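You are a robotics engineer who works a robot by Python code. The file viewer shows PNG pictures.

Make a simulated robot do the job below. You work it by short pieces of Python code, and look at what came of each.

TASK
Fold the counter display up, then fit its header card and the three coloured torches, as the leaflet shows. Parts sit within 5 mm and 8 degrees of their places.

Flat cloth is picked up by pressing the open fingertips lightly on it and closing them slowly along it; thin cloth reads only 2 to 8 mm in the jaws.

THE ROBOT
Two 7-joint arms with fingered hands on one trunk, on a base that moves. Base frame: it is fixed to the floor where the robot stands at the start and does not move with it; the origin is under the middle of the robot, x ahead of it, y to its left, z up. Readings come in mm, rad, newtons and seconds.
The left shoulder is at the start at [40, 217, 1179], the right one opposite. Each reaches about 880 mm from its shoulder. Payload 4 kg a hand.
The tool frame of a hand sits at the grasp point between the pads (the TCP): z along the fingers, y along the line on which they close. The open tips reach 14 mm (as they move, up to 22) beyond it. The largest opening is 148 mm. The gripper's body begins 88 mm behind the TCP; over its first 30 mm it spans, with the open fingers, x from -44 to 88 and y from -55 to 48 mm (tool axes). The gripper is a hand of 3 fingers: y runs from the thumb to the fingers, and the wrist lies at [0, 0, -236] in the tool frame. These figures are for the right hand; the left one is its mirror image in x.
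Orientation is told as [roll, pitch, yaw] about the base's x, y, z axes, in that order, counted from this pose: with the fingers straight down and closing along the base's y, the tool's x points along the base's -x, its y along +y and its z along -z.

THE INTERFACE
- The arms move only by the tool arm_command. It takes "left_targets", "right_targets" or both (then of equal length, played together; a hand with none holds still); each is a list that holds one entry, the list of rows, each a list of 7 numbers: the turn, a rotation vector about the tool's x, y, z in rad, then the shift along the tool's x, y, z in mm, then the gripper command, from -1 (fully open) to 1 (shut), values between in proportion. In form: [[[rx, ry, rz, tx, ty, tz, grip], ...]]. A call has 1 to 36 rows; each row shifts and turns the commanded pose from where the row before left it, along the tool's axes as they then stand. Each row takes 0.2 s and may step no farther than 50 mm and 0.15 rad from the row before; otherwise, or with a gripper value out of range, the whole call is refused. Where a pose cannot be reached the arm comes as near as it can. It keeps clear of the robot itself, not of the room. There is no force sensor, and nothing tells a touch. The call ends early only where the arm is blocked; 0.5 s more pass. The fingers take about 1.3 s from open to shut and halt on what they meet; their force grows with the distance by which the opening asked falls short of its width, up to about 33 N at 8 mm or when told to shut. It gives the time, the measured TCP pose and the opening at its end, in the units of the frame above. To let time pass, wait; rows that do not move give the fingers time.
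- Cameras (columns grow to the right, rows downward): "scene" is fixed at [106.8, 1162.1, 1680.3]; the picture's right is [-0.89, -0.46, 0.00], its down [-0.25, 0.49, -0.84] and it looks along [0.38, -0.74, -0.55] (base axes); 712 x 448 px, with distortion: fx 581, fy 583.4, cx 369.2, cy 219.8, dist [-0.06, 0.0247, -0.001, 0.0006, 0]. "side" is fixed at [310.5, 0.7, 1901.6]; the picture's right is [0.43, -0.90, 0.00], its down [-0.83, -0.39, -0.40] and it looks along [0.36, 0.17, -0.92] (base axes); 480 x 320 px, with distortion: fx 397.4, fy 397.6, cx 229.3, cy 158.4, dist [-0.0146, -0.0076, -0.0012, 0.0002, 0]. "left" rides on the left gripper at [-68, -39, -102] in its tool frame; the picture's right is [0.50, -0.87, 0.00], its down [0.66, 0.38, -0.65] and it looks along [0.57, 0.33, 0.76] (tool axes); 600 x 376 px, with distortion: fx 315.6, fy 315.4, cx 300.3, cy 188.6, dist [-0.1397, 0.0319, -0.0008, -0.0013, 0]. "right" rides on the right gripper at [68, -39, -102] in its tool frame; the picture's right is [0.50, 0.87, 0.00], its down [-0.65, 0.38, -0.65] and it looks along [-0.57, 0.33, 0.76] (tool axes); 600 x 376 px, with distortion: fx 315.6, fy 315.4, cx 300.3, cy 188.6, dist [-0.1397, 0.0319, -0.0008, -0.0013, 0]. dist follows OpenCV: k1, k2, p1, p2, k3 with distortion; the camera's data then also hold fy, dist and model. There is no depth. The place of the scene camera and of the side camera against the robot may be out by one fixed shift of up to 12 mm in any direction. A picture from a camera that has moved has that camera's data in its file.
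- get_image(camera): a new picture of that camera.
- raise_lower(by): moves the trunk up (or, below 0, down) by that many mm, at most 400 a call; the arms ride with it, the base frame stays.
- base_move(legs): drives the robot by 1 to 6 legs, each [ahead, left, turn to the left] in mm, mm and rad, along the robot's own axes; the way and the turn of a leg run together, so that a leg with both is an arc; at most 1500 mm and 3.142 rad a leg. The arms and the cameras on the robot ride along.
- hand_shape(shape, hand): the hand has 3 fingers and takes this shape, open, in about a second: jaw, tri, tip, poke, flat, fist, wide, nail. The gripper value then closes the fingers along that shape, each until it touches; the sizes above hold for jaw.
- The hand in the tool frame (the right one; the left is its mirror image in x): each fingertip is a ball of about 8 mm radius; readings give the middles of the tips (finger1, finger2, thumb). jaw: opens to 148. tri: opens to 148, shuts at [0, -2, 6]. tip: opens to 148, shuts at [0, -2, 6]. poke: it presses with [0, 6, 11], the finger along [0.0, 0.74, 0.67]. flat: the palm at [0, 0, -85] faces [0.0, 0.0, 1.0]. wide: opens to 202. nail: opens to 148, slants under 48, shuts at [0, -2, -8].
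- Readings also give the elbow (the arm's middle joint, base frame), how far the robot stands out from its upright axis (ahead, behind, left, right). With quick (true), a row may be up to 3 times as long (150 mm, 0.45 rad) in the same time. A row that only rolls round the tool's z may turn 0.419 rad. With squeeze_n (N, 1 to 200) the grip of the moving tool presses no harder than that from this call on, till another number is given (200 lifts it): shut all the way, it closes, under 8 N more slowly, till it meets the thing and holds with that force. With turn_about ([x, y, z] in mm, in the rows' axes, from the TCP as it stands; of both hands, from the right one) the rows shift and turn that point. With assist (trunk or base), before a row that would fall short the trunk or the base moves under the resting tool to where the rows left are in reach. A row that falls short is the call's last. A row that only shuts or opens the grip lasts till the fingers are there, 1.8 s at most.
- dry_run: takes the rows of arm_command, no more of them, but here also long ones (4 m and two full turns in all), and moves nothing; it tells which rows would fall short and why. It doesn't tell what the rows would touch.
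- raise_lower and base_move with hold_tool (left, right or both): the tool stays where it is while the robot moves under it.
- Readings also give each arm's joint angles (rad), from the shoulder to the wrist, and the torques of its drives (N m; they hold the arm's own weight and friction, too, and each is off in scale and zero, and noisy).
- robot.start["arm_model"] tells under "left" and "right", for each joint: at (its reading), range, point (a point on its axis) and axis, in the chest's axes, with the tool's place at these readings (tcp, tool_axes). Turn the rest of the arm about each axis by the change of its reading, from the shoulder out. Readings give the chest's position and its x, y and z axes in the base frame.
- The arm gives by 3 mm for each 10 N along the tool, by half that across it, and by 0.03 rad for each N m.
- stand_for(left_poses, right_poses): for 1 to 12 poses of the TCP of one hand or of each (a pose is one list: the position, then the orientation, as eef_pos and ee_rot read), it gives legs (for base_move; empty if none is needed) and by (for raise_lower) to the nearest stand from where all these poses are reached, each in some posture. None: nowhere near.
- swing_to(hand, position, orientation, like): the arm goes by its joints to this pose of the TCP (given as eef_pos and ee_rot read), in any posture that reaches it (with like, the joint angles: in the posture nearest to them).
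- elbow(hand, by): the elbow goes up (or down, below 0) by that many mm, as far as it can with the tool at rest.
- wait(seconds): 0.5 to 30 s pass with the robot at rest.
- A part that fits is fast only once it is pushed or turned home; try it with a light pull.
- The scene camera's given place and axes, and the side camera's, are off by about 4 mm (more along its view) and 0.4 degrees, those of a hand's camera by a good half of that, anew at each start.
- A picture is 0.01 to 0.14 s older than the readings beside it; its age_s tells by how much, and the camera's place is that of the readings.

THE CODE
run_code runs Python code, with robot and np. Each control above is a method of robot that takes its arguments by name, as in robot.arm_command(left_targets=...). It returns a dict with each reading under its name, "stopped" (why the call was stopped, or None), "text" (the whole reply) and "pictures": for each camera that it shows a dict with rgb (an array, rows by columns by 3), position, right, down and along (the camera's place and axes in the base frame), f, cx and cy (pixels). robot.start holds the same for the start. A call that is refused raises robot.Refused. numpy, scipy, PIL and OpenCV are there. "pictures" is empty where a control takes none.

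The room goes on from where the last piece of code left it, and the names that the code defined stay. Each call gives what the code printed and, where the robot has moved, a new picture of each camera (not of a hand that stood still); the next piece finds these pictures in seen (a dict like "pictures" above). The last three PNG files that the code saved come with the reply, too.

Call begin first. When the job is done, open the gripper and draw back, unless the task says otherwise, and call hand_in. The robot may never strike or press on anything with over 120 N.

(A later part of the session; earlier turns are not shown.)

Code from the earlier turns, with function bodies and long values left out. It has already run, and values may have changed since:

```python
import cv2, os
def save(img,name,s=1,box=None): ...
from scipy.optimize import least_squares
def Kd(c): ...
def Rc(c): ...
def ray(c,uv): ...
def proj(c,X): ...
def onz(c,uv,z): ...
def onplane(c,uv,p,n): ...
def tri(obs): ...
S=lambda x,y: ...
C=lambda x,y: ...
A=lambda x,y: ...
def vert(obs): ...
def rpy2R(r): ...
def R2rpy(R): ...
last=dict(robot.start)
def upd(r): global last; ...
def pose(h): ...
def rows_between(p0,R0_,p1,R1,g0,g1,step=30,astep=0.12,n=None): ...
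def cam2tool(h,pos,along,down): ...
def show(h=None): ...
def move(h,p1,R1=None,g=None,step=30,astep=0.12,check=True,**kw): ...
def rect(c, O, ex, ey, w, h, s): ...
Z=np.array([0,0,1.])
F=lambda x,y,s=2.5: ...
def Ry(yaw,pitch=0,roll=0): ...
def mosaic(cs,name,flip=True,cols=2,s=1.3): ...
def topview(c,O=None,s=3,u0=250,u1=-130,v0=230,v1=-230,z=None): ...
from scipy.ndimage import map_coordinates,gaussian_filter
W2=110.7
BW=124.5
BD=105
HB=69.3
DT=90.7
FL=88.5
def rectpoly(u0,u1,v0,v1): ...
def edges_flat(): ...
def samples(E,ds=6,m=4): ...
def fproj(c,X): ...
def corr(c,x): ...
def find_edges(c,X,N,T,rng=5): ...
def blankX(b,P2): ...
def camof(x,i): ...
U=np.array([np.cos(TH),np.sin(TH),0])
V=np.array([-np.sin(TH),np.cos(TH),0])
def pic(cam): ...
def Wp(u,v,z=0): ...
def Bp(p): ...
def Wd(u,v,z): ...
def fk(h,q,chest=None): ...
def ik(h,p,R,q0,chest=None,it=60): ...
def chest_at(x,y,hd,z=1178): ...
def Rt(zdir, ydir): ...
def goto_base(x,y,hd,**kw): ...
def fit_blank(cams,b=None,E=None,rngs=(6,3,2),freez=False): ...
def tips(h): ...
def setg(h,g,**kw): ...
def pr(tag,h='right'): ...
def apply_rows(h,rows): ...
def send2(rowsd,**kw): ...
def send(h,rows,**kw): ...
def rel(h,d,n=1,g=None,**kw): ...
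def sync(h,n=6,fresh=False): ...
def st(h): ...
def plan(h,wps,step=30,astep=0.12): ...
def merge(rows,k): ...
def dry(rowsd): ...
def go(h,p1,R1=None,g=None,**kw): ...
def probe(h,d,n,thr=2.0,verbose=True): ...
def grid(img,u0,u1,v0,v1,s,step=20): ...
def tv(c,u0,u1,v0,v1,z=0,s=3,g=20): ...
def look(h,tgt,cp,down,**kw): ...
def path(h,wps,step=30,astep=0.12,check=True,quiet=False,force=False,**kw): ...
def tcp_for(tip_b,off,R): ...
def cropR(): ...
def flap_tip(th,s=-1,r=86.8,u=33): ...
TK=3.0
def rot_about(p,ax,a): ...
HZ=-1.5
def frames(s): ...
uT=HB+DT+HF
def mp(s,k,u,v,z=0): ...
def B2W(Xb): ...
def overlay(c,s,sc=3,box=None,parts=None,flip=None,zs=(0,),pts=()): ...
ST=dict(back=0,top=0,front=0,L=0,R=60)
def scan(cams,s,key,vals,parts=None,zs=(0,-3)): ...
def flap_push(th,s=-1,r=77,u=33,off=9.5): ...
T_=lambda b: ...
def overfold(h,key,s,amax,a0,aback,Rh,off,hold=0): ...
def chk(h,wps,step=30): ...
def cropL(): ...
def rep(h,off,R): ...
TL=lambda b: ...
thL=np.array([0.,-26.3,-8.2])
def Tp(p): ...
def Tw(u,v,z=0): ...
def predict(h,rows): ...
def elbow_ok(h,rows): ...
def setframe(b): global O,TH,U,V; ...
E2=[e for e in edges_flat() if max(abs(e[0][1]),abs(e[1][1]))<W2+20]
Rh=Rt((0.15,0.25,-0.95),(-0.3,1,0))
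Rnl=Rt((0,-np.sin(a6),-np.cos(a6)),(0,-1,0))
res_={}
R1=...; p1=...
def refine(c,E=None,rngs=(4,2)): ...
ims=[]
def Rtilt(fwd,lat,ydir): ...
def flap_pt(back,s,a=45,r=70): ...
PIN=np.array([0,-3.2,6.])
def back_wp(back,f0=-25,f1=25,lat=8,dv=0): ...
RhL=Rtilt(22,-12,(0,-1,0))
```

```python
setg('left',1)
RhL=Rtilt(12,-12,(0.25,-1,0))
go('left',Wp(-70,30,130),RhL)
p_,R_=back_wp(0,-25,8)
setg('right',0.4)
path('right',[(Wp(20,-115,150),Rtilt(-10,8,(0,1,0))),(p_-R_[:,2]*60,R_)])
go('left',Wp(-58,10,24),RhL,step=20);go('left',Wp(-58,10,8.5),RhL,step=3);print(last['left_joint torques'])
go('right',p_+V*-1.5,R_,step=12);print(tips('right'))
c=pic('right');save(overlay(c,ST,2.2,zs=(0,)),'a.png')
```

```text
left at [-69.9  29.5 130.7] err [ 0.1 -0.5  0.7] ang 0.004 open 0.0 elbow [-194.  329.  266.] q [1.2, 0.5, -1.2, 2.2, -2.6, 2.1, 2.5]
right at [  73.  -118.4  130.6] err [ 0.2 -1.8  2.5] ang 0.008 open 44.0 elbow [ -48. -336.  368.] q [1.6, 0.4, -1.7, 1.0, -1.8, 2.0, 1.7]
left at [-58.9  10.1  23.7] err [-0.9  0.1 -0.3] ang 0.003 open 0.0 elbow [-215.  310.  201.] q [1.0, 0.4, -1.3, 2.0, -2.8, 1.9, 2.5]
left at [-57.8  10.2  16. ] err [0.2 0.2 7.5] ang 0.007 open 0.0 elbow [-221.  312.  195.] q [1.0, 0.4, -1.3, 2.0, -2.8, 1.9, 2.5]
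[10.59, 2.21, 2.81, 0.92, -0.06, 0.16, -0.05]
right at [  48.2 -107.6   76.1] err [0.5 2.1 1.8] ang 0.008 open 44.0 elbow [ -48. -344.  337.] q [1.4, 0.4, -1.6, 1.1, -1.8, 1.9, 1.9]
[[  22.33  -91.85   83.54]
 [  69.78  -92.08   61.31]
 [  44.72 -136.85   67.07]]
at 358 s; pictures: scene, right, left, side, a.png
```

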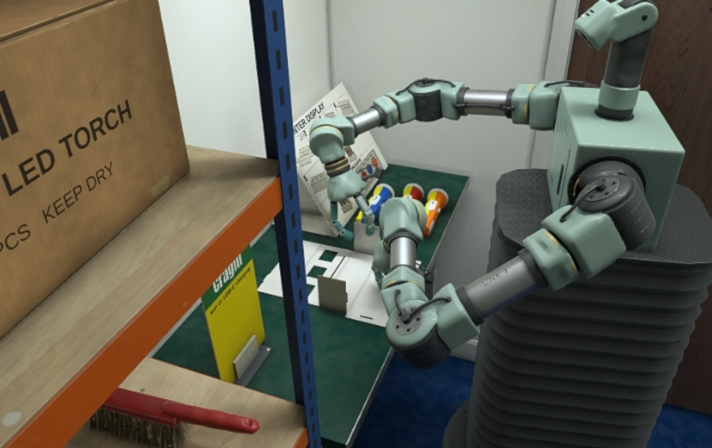

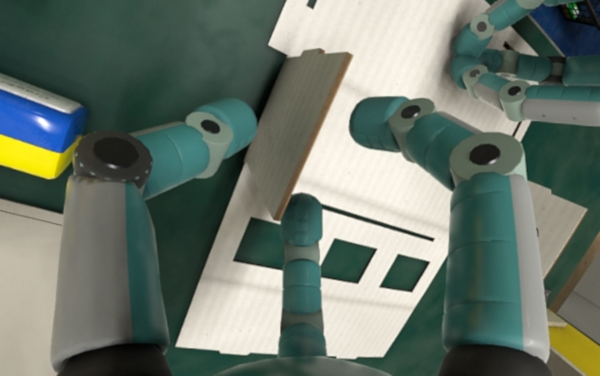

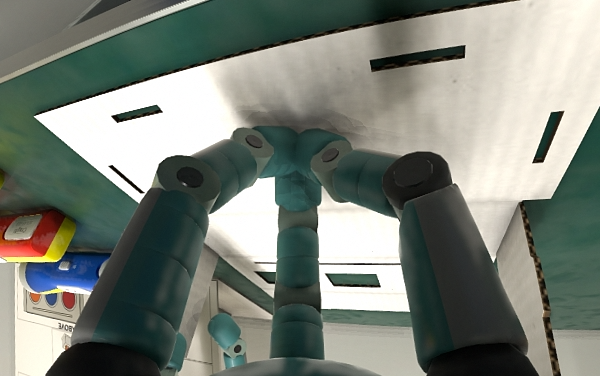

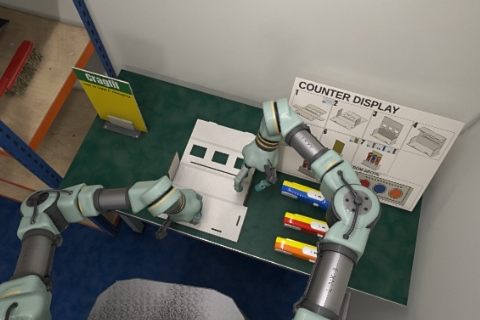

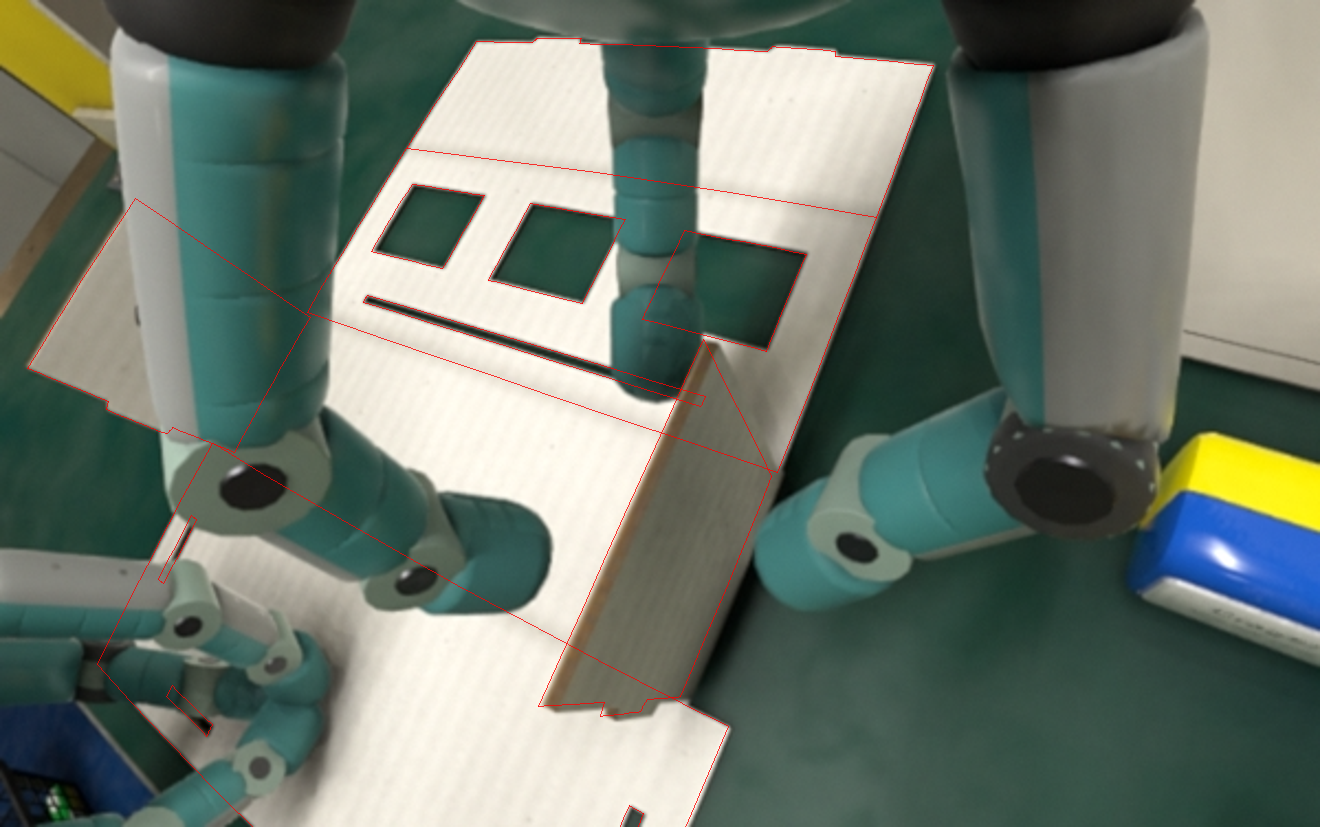

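```python
setg('right',0.72);setg('right',1,squeeze_n=10);st('right');print(tips('right'),last['right_fingertips'])
path('right',[back_wp(t,-25,8,dv=-1.5) for t in np.arange(2.5,30.1,2.5)]);print(tips('right'),last['right_joint torques']);st('left')
c=pic('right');cS=pic('scene');cd=pic('side')
ST['back']=scan([c,cS,cd],ST,'back',np.arange(0,45,0.5),parts=['L','R'])
ST['top']=scan([c,cS,cd],ST,'top',np.arange(-30,10,0.5),parts=['top'])
save(overlay(cS,ST,6,(250,190,450,360)),'b.png');save(overlay(c,ST,2.2,zs=(0,)),'a.png')
```

```text
right at [  48.1 -106.8   76.5] err [0.4 2.9 2.2] ang 0.005 open 0.7 elbow [ -48. -341.  334.] q [1.4, 0.4, -1.6, 1.1, -1.8, 1.9, 1.9]
[[  40.08 -102.04   73.05]
 [  52.21 -101.96   69.01]
 [  44.58 -116.98   69.25]] [[5.8, 3.8, 7.1], [-6.9, 4.1, 5.7], [0.1, -11.2, 6.5]]
right at [   6.3 -111.4   88.8] err [ 0.8 -1.7  1. ] ang 0.014 open 1.1 elbow [ -62. -399.  341.] q [1.4, 0.6, -1.6, 1.6, -2.0, 1.7, 2.3]
[[   0.42 -106.92   84.65]
 [  11.78 -108.     83.15]
 [   5.13 -120.32   81.11]] [18.75, -0.39, 6.1, 1.37, 1.33, 0.72, 0.1]
left at [-58.3   9.9  16. ] err [-0.3 -0.1  7.5] ang 0.005 open 0.0 elbow [-219.  313.  192.] q [1.0, 0.4, -1.3, 2.0, -2.8, 1.9, 2.5]
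back best 28.0 each [28.0, 27.5, 44.5]
top best -2.0 each [-3.5, 3.5, -17.0]
at 364 s; pictures: scene, right, side, b.png, a.png
```

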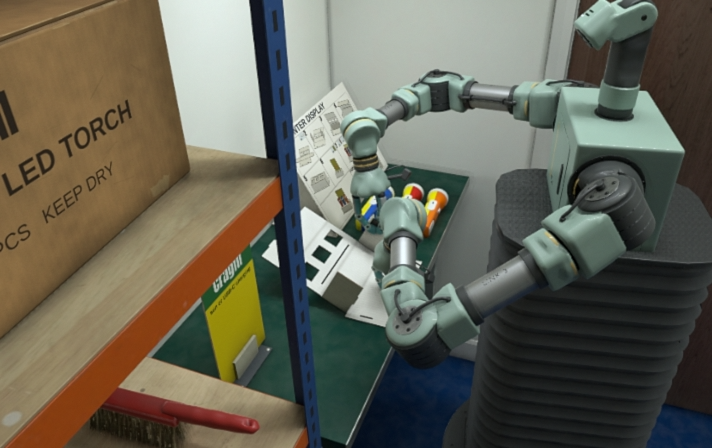

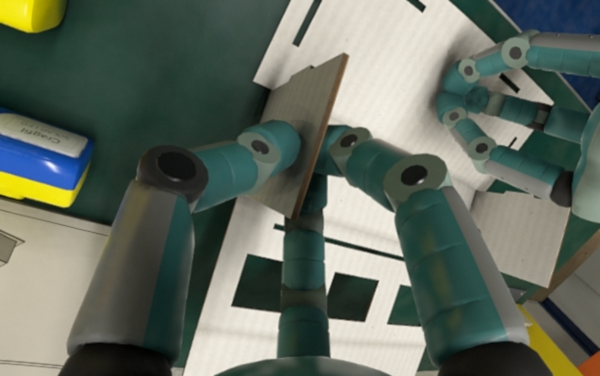

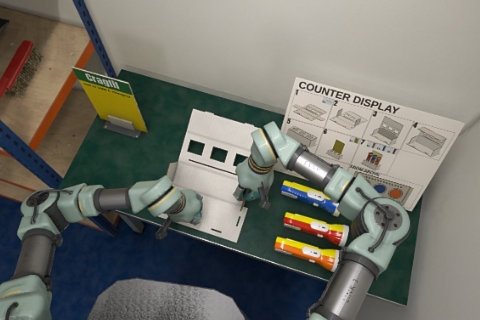

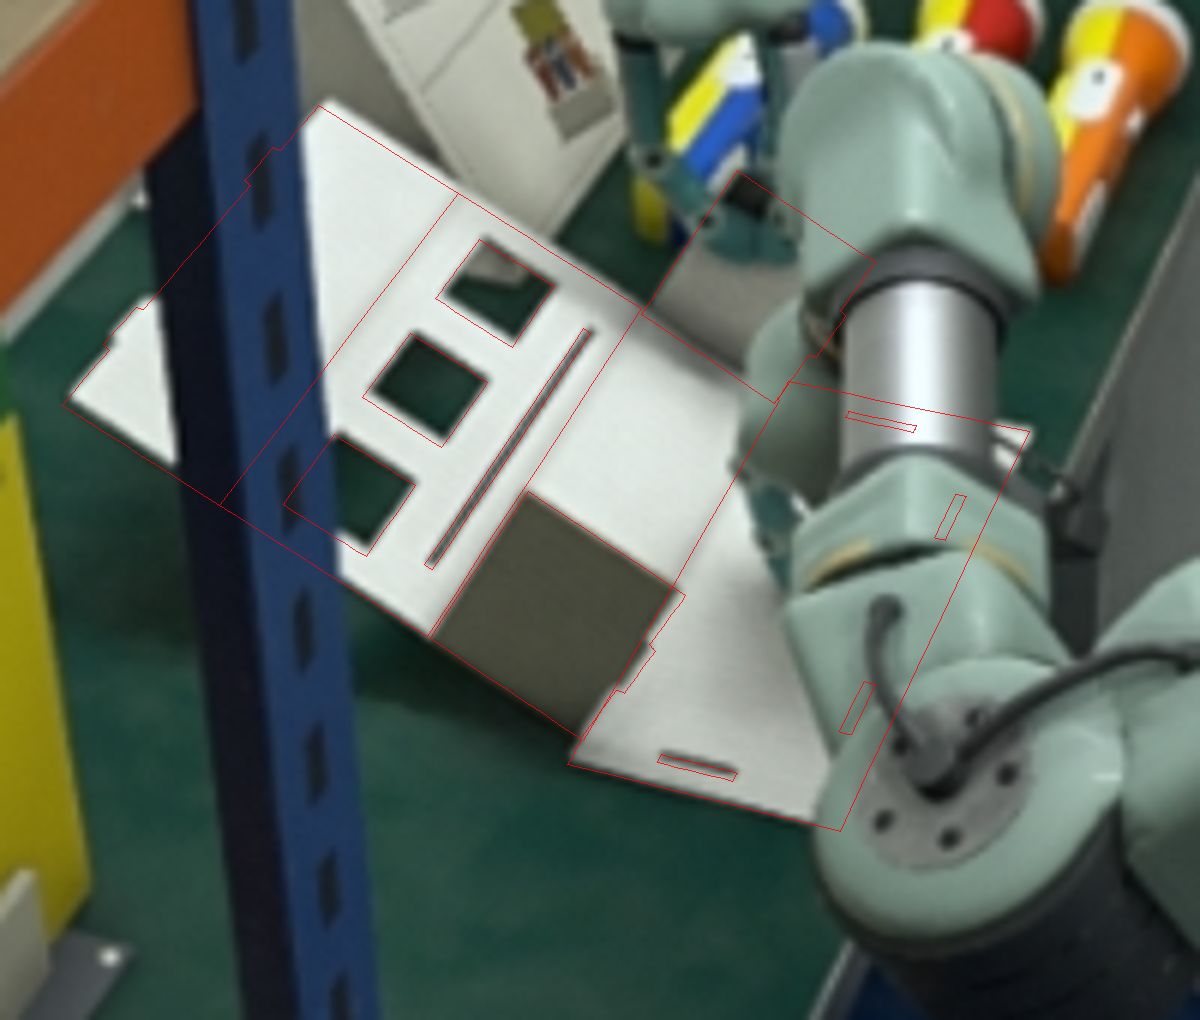

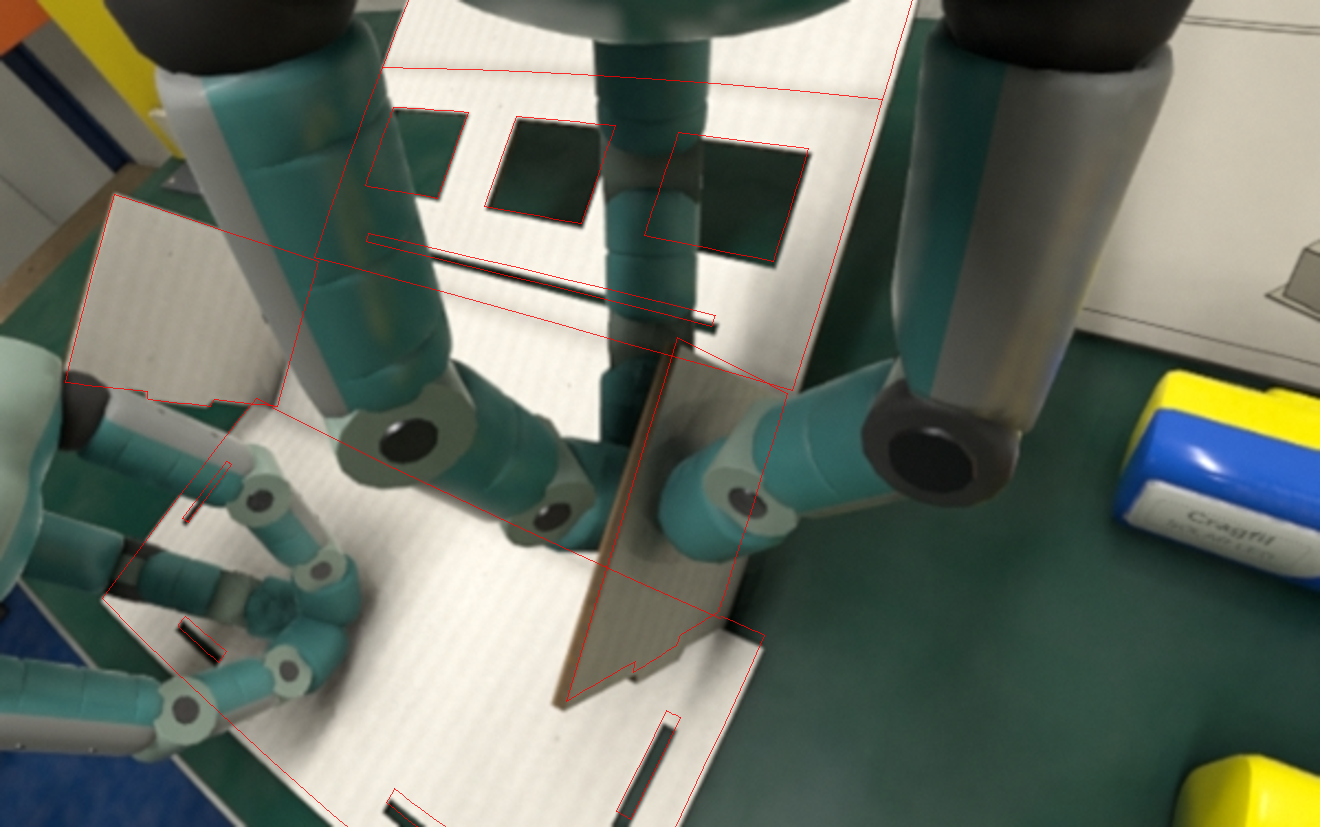

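```python
RECT={'base':(-BD,0,-BW,BW),'back':(0,HB,-W2,W2),'top':(HB,HB+DT,-W2,W2),'front':(HB+DT,uT,-W2,W2),'L':(1.2,HB-1.2,W2,W2+FL),'R':(1.2,HB-1.2,-W2-FL,-W2)}
ED={k:[] for k in RECT}
def holeE(a,b,c_,d_): return [((a,c_),(a,d_),(1,0)),((b,c_),(b,d_),(-1,0)),((a,c_),(b,c_),(0,1)),((a,d_),(b,d_),(0,-1))]
ED['base']=[((-BD,-BW),(-BD,BW),(-1,0))]
for s in(1,-1):
    ED['base']+=[((-BD,s*BW),(0,s*BW),(0,s)),((0,s*(W2+3)),(0,s*BW),(1,0))]
    ED['top']+=[((HB,s*W2),(HB+DT,s*W2),(0,s))]
    ED['front']+=[((HB+DT,s*W2),(uT,s*W2),(0,s)),((uT,s*76),(uT,s*W2),(1,0)),((uT+3,s*48),(uT+3,s*72),(1,0))]
    k='L' if s>0 else 'R'
    ED[k]=[((1.2,s*(W2+FL)),(HB-1.2,s*(W2+FL)),(0,s)),((HB-1.2,s*W2),(HB-1.2,s*(W2+FL)),(1,0)),((1.2,s*(W2+60)),(1.2,s*(W2+FL)),(-1,0)),((1.2,s*(W2+3)),(1.2,s*(W2+30)),(-1,0)),((-1.8,s*(W2+33)),(-1.8,s*(W2+57)),(-1,0))]
ED['front']+=[((uT,-44),(uT,44),(1,0))]
for vc in(-70.5,0,70.5): ED['top']+=holeE(104.7,141.3,vc-22.65,vc+22.65)
SM={k:samples(v,ds=3.5,m=2.5) for k,v in ED.items() if v}
def model_pts(s,c):
    Fm=frames(s);cb=Bp(c['position']);out=[]
    for k,(sp,sn) in SM.items():
        cl=np.linalg.inv(Fm[k])@np.r_[cb,1];z=0 if cl[2]>-1.5 else -TK
        if abs(cl[2]+1.5)/np.linalg.norm(cl[:2]-sp.mean(0))<0.08: continue
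        L_=np.c_[sp,np.full(len(sp),z),np.ones(len(sp))];X=(L_@Fm[k].T)[:,:3];vis=np.ones(len(X),bool)
        for k2,(a,b,c0,d0) in RECT.items():
            if k2==k: continue
            Fi=np.linalg.inv(Fm[k2]);A=(np.c_[X,np.ones(len(X))]@Fi.T)[:,:3];C_=(Fi@np.r_[cb,1])[:3]
            t=(-1.5-A[:,2])/(C_[2]-A[:,2]+1e-9);H=A+t[:,None]*(C_-A)
            vis&=~((t>0)&(t<1)&(H[:,0]>a-3)&(H[:,0]<b+3)&(H[:,1]>c0-3)&(H[:,1]<d0+3))
        out.append((k,L_[vis],np.c_[sn,np.zeros((len(sn),2))][vis]))
    return out
def edge_search(c,a,n,t,rng):
    g=c['rgb'].astype(float);H,Wd_=g.shape[:2];s=np.arange(-rng-3,rng+3.01,0.25)
    xs=a[:,None,0]+s[None]*n[:,None,0];ys=a[:,None,1]+s[None]*n[:,None,1]
    pr=np.stack([np.mean([map_coordinates(g[...,ch],[ys+k*t[:,None,1],xs+k*t[:,None,0]],order=1,mode='nearest') for k in(-1,0,1)],0) for ch in range(3)],-1)
    lum=pr.min(-1);d=lum[:,:-4]-lum[:,4:];ok=np.zeros(len(a),bool);off=np.zeros(len(a))
    for i in range(len(a)):
        if not(6<a[i,0]<Wd_-6 and 6<a[i,1]<H-6): continue
        j=np.argmax(d[i,10:-10])+10;j2=j+2;ins=pr[i,j2-9]
        if d[i,j]<9 or ins.min()<45 or (ins.max()-ins.min())/ins.max()>0.3 or ins[1]>ins[0]*1.06: continue
        if lum[i,j2+6]>0.72*ins.min(): continue
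        w=np.clip(d[i,j-5:j+6]-0.4*d[i,j],0,None);off[i]=(w*s[j2-5:j2+6]).sum()/w.sum();ok[i]=True
    return ok,a+off[:,None]*n
def fit(cams,s,keys,rngs=(8,4,2),verbose=True):
    s=dict(s);s0=dict(s);nk=len(keys);y=np.r_[[s.get(k,0.) for k in keys],np.zeros(6*len(cams))];y0=y.copy()
    sig=np.concatenate([[1,1,1,.003,.003,.003] if c.get('name') in('left','right') else [.4,.4,.4,.0005,.0005,.0005] for c in cams])
    for rng in rngs:
        s.update(zip(keys,y[:nk]));Fm=frames(s);ms=[]
        for i,c0 in enumerate(cams):
            c=corr(c0,y[nk+6*i:nk+6*i+6]);rg=rng if c0.get('name') in('left','right') else max(2,rng/2)
            for k,L_,N_ in model_pts(s,c):
                if len(L_)==0: continue
                X=(L_@Fm[k].T)[:,:3];N=(N_@Fm[k].T)[:,:3];T=np.cross(N,Fm[k][:3,2]);a=fproj(c,B2W(X));t=fproj(c,B2W(X+T))-a;t/=np.linalg.norm(t,axis=1,keepdims=True)+1e-9
                n=np.stack([-t[:,1],t[:,0]],1);n*=np.sign(((fproj(c,B2W(X+N))-a)*n).sum(1))[:,None]
                ok,q=edge_search(c,a,n,t,rg)
                if ok.any(): ms.append((i,k,L_[ok],q[ok],n[ok]))
        def raw(y):
            Fm=frames({**s,**dict(zip(keys,y[:nk]))});cc=[corr(c0,y[nk+6*i:nk+6*i+6]) for i,c0 in enumerate(cams)]
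            return [((fproj(cc[i],B2W((L_@Fm[k].T)[:,:3]))-q)*n).sum(1) for i,k,L_,q,n in ms]
        def res(y):
            r=np.concatenate(raw(y))/max(0.5,rng/5)
            return np.r_[np.sign(r)*np.sqrt(np.log1p(r*r))*0.6,y[nk:]/sig,(y[:nk]-y0[:nk])/15]
        y=least_squares(res,y,x_scale='jac',max_nfev=25).x
    s.update(zip(keys,map(float,y[:nk])))
    if verbose:
        r=raw(y);print({k:round(s[k],1) for k in keys});cnt={}
        for (i,k,*_),e in zip(ms,r): cnt.setdefault(cams[i].get('name',i),[]).append(f"{k}:{int((abs(e)<1).sum())}/{len(e)}")
        print(cnt)
    return s,[corr(c0,y[nk+6*i:nk+6*i+6]) for i,c0 in enumerate(cams)]
ALL=['du','dv','yaw','back','top','front','L','R']
cs_=[pic('right'),pic('left'),pic('scene'),pic('side')]
ST,cc=fit(cs_,ST,ALL)
def ov4(cc,s,name='a.png'):
    ims=[]
    for c in cc:
        if c['name']=='scene': im=overlay(c,s,3.9,(240,190,440,315))
        elif c['name']=='side': im=overlay(c,s,3.9,(120,120,320,245))
        else: im=overlay(c,s,1.3)
        ims.append(cv2.resize(np.ascontiguousarray(im),(780,488)))
    mosaic(ims,name,s=1)
ov4(cc,ST)
```

```text
{'du': -0.8, 'dv': -1.6, 'yaw': -0.5, 'back': 27.0, 'top': 0.0, 'front': 0.2, 'L': 91.1, 'R': 89.4}
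{'right': ['base:60/60', 'top:114/116', 'front:15/15', 'L:41/44', 'R:14/14'], 'left': ['base:103/104', 'top:83/84', 'front:5/5', 'L:22/22', 'R:3/3'], 'scene': ['base:40/40', 'top:148/149', 'front:52/54', 'R:15/15'], 'side': ['base:94/101', 'top:137/139', 'front:72/79', 'L:33/38']}
at 364 s; pictures: a.png
```

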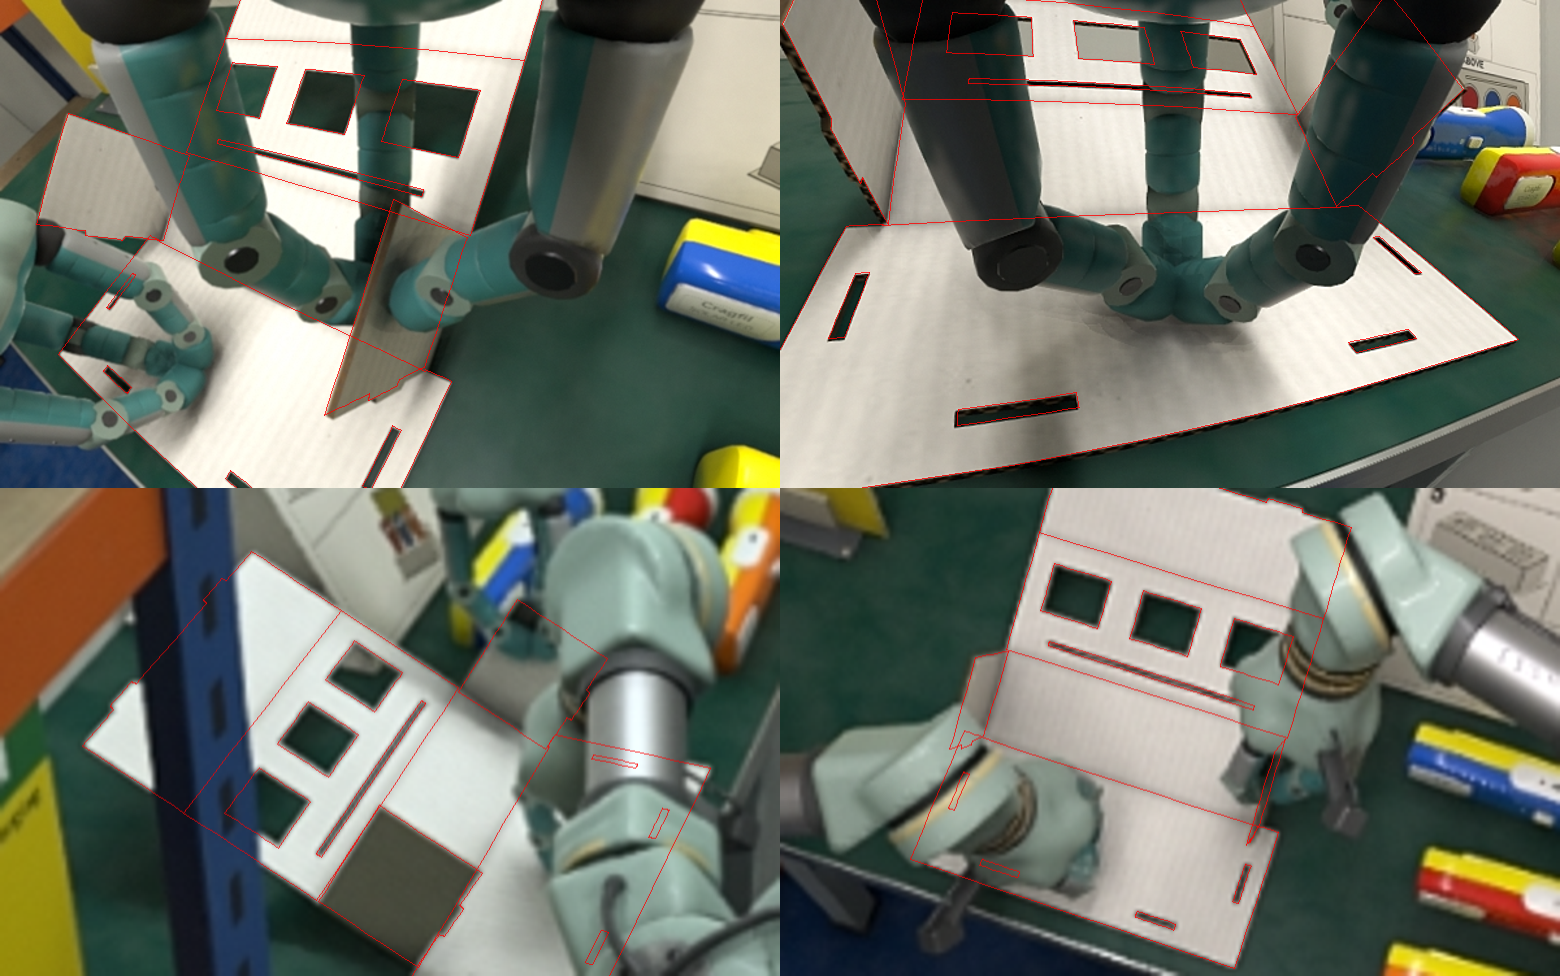

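```python
def pinch_local(h,s,k='R'):
    t=tips(h);m=(t[2]+(t[0]+t[1])/2)/2;return (np.linalg.inv(frames(s)[k])@np.r_[m,1])[:3]
print(pinch_local('right',ST))
def back_wp(back,f0=-25,f1=8,lat=8,dv=-1.5,du=-1.5):
    R=Rtilt(f0+(f1-f0)*back/90,lat,(0,1,0));return (tcp_for(flap_pt(back,-1,45,71.3)+np.array([du,dv,0]),PIN,R),R)
def track(keys=ALL,guess={},cams=('right','left','scene','side'),rngs=(8,4,2),name='a.png'):
    global ST,cc
    ST,cc=fit([pic(k) for k in cams],{**ST,**guess},keys,rngs)
    if name: ov4(cc,ST,name)
for a0,a1 in[(30,45),(45,60),(60,78)]:
    path('right',[back_wp(t) for t in np.linspace(a0,a1,7)[1:]]);print(last['right_joint torques'],last['left_joint torques'])
    track(guess={'back':a1-3});print(pinch_local('right',ST))
```

```text
[  44.77 -182.18   -2.35]
right at [ -16.7 -109.7   88. ] err [2.4 0.1 0.9] ang 0.011 open 1.1 elbow [ -64. -415.  334.] q [1.4, 0.6, -1.6, 1.8, -2.1, 1.7, 2.5]
[16.29, -0.42, 6.35, 1.84, 1.35, 0.47, 0.06] [10.65, 1.79, 2.62, -0.2, -0.63, -0.29, -0.07]
{'du': -0.9, 'dv': -2.0, 'yaw': -1.0, 'back': 41.9, 'top': 0.9, 'front': 0.2, 'L': 91.3, 'R': 89.7}
{'right': ['base:66/68', 'top:115/116', 'front:1/1', 'L:20/24', 'R:2/2'], 'left': ['base:105/105', 'top:21/22', 'L:19/22', 'R:20/20'], 'scene': ['base:42/42', 'top:165/167', 'front:19/21', 'R:12/14'], 'side': ['base:90/99', 'top:138/141', 'front:80/82', 'L:27/29']}
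[  45.02 -182.02   -0.89]
right at [ -40.8 -109.8   80.4] err [-0.4 -0.1  0.9] ang 0.015 open 1.2 elbow [ -72. -425.  327.] q [1.4, 0.6, -1.6, 2.0, -2.2, 1.7, 2.6]
[14.79, -1.13, 5.0, 1.88, 1.14, 0.32, 0.08] [11.34, 1.98, 2.83, -0.47, -0.78, -0.22, -0.03]
{'du': -1.4, 'dv': -2.4, 'yaw': -1.3, 'back': 56.6, 'top': 0.6, 'front': 0.1, 'L': 91.5, 'R': 90.7}
{'right': ['base:73/73', 'top:91/93', 'L:15/15', 'R:33/33'], 'left': ['base:103/103', 'top:7/11', 'L:14/17', 'R:15/24'], 'scene': ['base:41/41', 'top:173/175', 'front:39/43', 'L:0/1', 'R:14/21'], 'side': ['base:83/87', 'top:142/146', 'front:90/90', 'L:16/24']}
[  42.93 -182.85   -2.33]
right at [ -61.8 -107.9   66. ] err [0.5 1.8 2.3] ang 0.01 open 1.2 elbow [ -71. -423.  317.] q [1.4, 0.6, -1.6, 2.2, -2.4, 1.7, 2.8]
[13.1, -0.63, 4.04, 1.39, 0.68, 0.08, 0.08] [11.49, 1.79, 2.61, 0.13, -0.62, -0.11, 0.0]
{'du': -0.9, 'dv': -2.1, 'yaw': -1.3, 'back': 73.5, 'top': 0.9, 'front': -0.8, 'L': 95.9, 'R': 91.6}
{'right': ['base:98/98', 'top:41/41', 'L:0/3', 'R:38/42'], 'left': ['base:82/82', 'L:6/11', 'R:11/20'], 'scene': ['base:42/42', 'top:157/157', 'front:41/49', 'L:0/1', 'R:7/23'], 'side': ['base:74/80', 'top:162/162', 'front:93/93', 'L:9/15', 'R:3/4']}
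[  42.55 -182.91   -2.53]
at 369 s; pictures: scene, right, side, a.png
```

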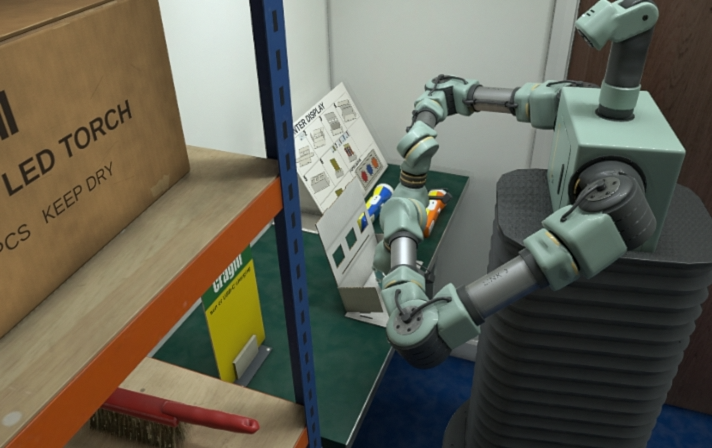

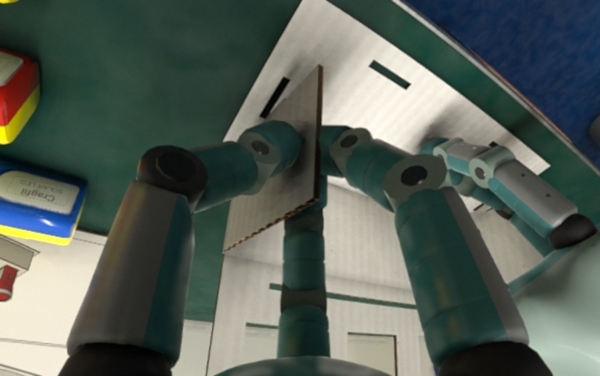

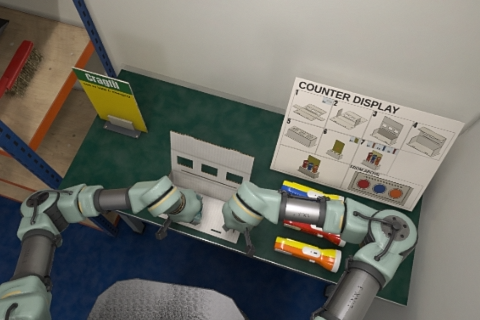

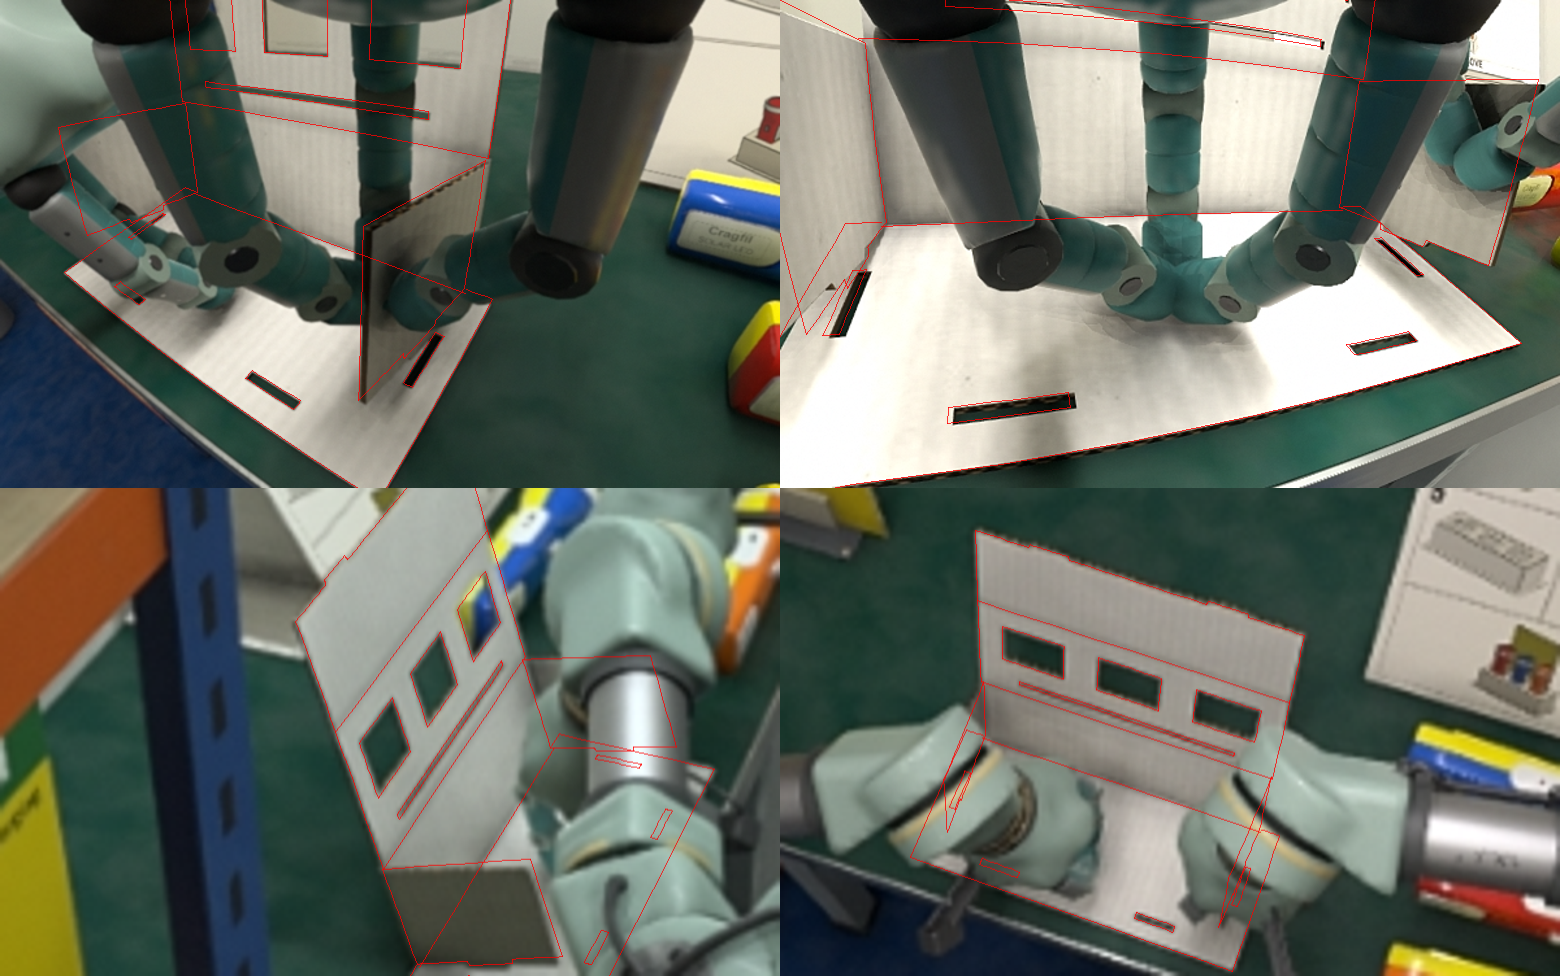

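```python
ST['L']=91.3
K2=['du','dv','yaw','back','top','front','R']
def step_to(h,k,s_new,loc,gain=1.0,n=4,R=None):
    cur=mp(ST,k,*loc);new=mp({**ST,**s_new},k,*loc);print('step',(new-cur).round(1));rel(h,(new-cur)*gain,n=n)
loc=pinch_local('right',ST)
step_to('right','R',dict(back=83,R=90),loc,n=5);st('right')
track(K2,guess=dict(back=83,R=90),name=None)
def tabview():
    a=overlay(cc[1],ST,5,(470,100,600,250),zs=(0,));b=overlay(cc[0],ST,5,(200,40,340,190))
    a0=cc[1]['rgb'][100:250,470:600][::-1,::-1];b0=cc[0]['rgb'][40:190,200:340][::-1,::-1]
    up=lambda im:cv2.resize(np.ascontiguousarray(im),None,fx=5,fy=5,interpolation=cv2.INTER_CUBIC)
    save(np.hstack([up(a0),up(b0)]),'a.png');save(np.hstack([a,b]),'b.png')
tabview()
```

```text
step [ -9.3  -1.8 -10.2]
right at [ -71.  -110.1   53.8] err [0.6 1.5 0.3] ang 0.012 open 1.1 elbow [ -80. -421.  310.] q [1.4, 0.6, -1.6, 2.2, -2.4, 1.7, 2.8]
{'du': -1.1, 'dv': -2.5, 'yaw': -1.3, 'back': 84.0, 'top': 0.3, 'front': -1.5, 'R': 90.3}
{'right': ['base:99/99', 'top:15/16', 'L:10/13', 'R:40/45'], 'left': ['base:59/64', 'L:12/12', 'R:16/17'], 'scene': ['base:41/41', 'top:147/148', 'front:23/34', 'R:11/30'], 'side': ['base:62/66', 'top:157/157', 'front:92/92', 'L:4/10']}
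at 370 s; pictures: scene, right, side, a.png, b.png
```

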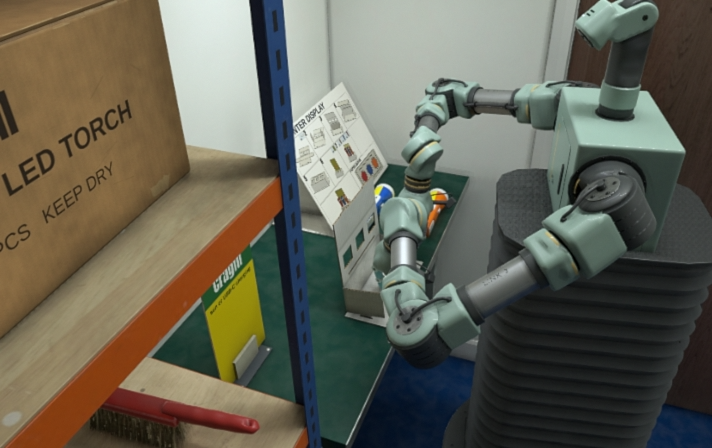

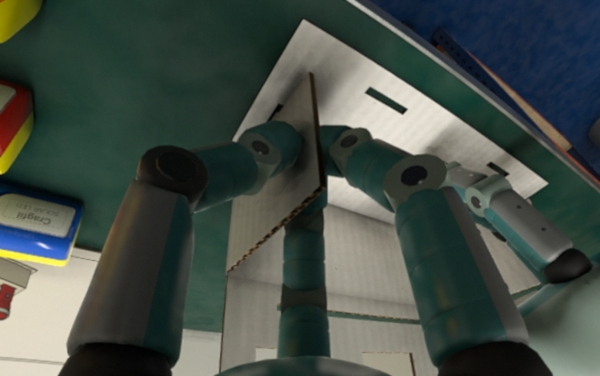

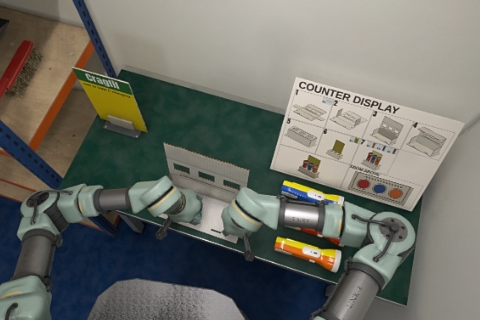

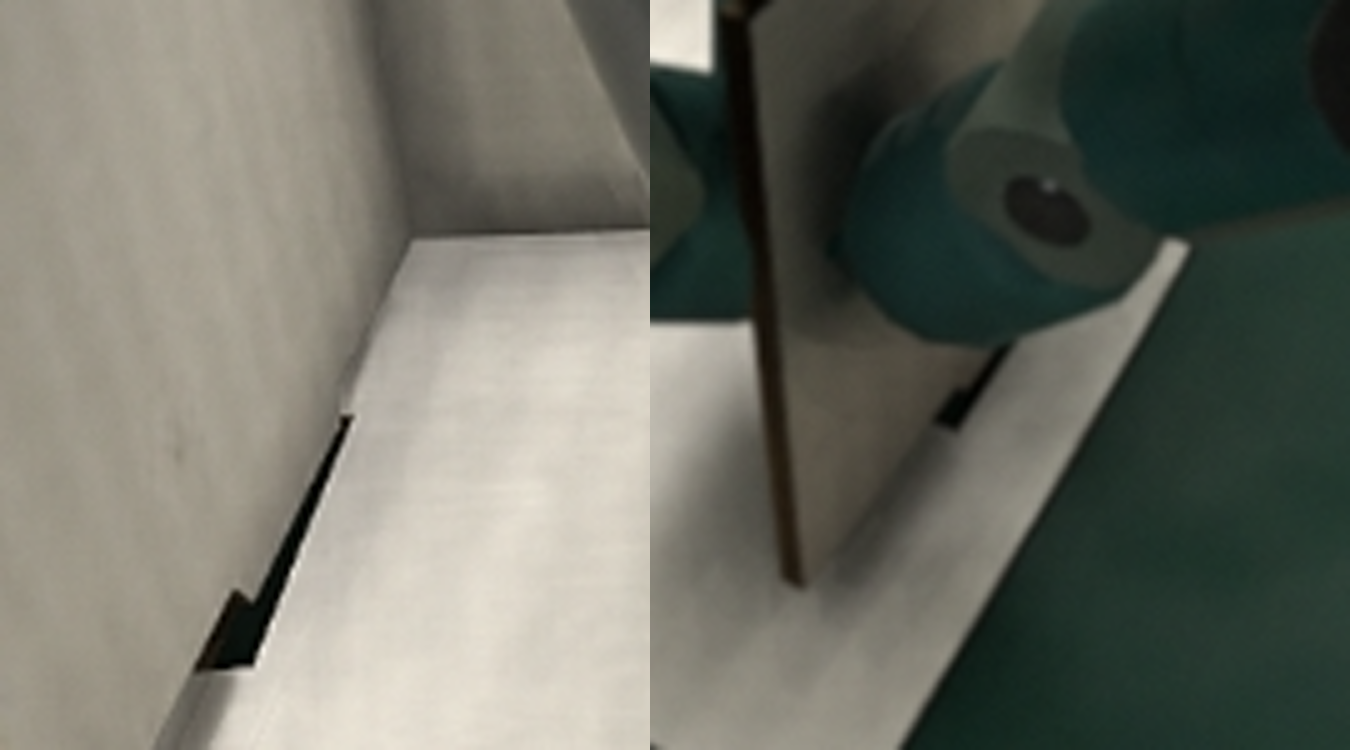

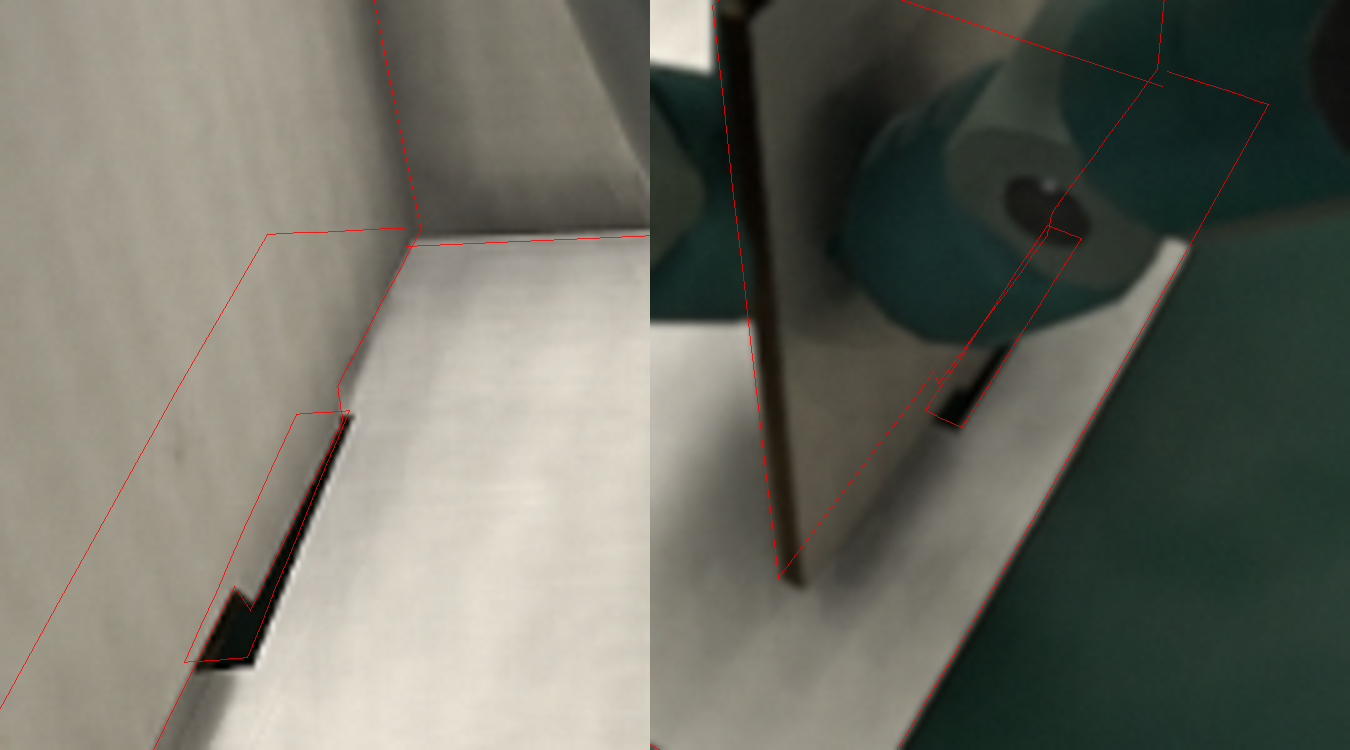

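```python
loc=pinch_local('right',ST);print(loc)
ims=[]
for i in range(4):
    rel('right',(-1.6,0,-2.6),n=2);st('right');print(last['right_joint torques'])
    track(['du','dv','yaw','back','top','R'],guess=dict(back=min(90,ST['back']+2)),name=None,rngs=(4,2))
    ims.append(np.hstack([cc[1]['rgb'][100:250,470:600][::-1,::-1],cc[0]['rgb'][40:190,200:340][::-1,::-1]]))
mosaic(ims,'a.png',s=2.8)
```

```text
[  41.91 -181.61   -2.76]
right at [ -72.3 -109.6   52.3] err [1.  2.  1.4] ang 0.013 open 1.1 elbow [ -75. -424.  308.] q [1.4, 0.6, -1.6, 2.2, -2.4, 1.7, 2.8]
[13.11, 0.03, 4.44, 2.13, 1.18, 0.22, 0.09]
{'du': -1.1, 'dv': -2.2, 'yaw': -1.3, 'back': 85.8, 'top': 0.3, 'R': 90.2}
{'right': ['base:97/97', 'top:12/13', 'L:12/12', 'R:33/36'], 'left': ['base:59/64', 'L:16/16', 'R:14/14'], 'scene': ['base:40/40', 'top:138/139', 'front:14/25', 'R:12/31'], 'side': ['base:62/66', 'top:152/152', 'front:93/93', 'L:6/10']}
right at [ -75.  -109.8   50.5] err [-0.2  1.8  2.2] ang 0.013 open 1.1 elbow [ -78. -422.  308.] q [1.3, 0.6, -1.6, 2.2, -2.4, 1.7, 2.8]
[12.55, -0.47, 4.04, 2.26, 0.97, 0.07, 0.13]
{'du': -0.9, 'dv': -2.2, 'yaw': -1.4, 'back': 87.5, 'top': 0.4, 'R': 90.1}
{'right': ['base:97/97', 'top:12/14', 'L:12/12', 'R:34/37'], 'left': ['base:59/64', 'L:20/20', 'R:11/12'], 'scene': ['base:40/40', 'top:127/128', 'front:17/19', 'R:13/37'], 'side': ['base:61/65', 'top:149/149', 'front:91/91', 'L:2/7']}
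right at [ -76.4 -111.9   48.5] err [ 0.  -0.3  2.8] ang 0.013 open 1.1 elbow [ -76. -423.  308.] q [1.3, 0.6, -1.6, 2.2, -2.4, 1.7, 2.8]
[11.97, 0.02, 3.71, 2.41, 1.06, 0.06, 0.12]
{'du': -1.1, 'dv': -2.2, 'yaw': -1.4, 'back': 88.7, 'top': 0.2, 'R': 89.8}
{'right': ['base:94/94', 'top:12/14', 'L:12/14', 'R:34/38'], 'left': ['base:59/64', 'L:15/15', 'R:16/16'], 'scene': ['base:41/41', 'top:122/124', 'front:21/22', 'R:16/36'], 'side': ['base:61/63', 'top:146/146', 'front:91/91', 'L:3/7']}
right at [ -75.4 -109.6   47.9] err [2.6 2.  4.8] ang 0.016 open 1.6 elbow [ -76. -422.  304.] q [1.3, 0.6, -1.6, 2.2, -2.4, 1.7, 2.8]
[10.0, -0.31, 1.71, 2.66, 1.48, 0.23, 0.12]
{'du': -0.8, 'dv': -2.3, 'yaw': -1.4, 'back': 88.8, 'top': 0.2, 'R': 89.8}
{'right': ['base:93/93', 'top:10/12', 'L:14/16', 'R:34/37'], 'left': ['base:60/65', 'L:12/12', 'R:15/15'], 'scene': ['base:41/41', 'top:123/125', 'front:21/21', 'R:16/36'], 'side': ['base:61/64', 'top:148/148', 'front:91/91', 'L:3/7']}
at 373 s; pictures: scene, right, side, a.png
```

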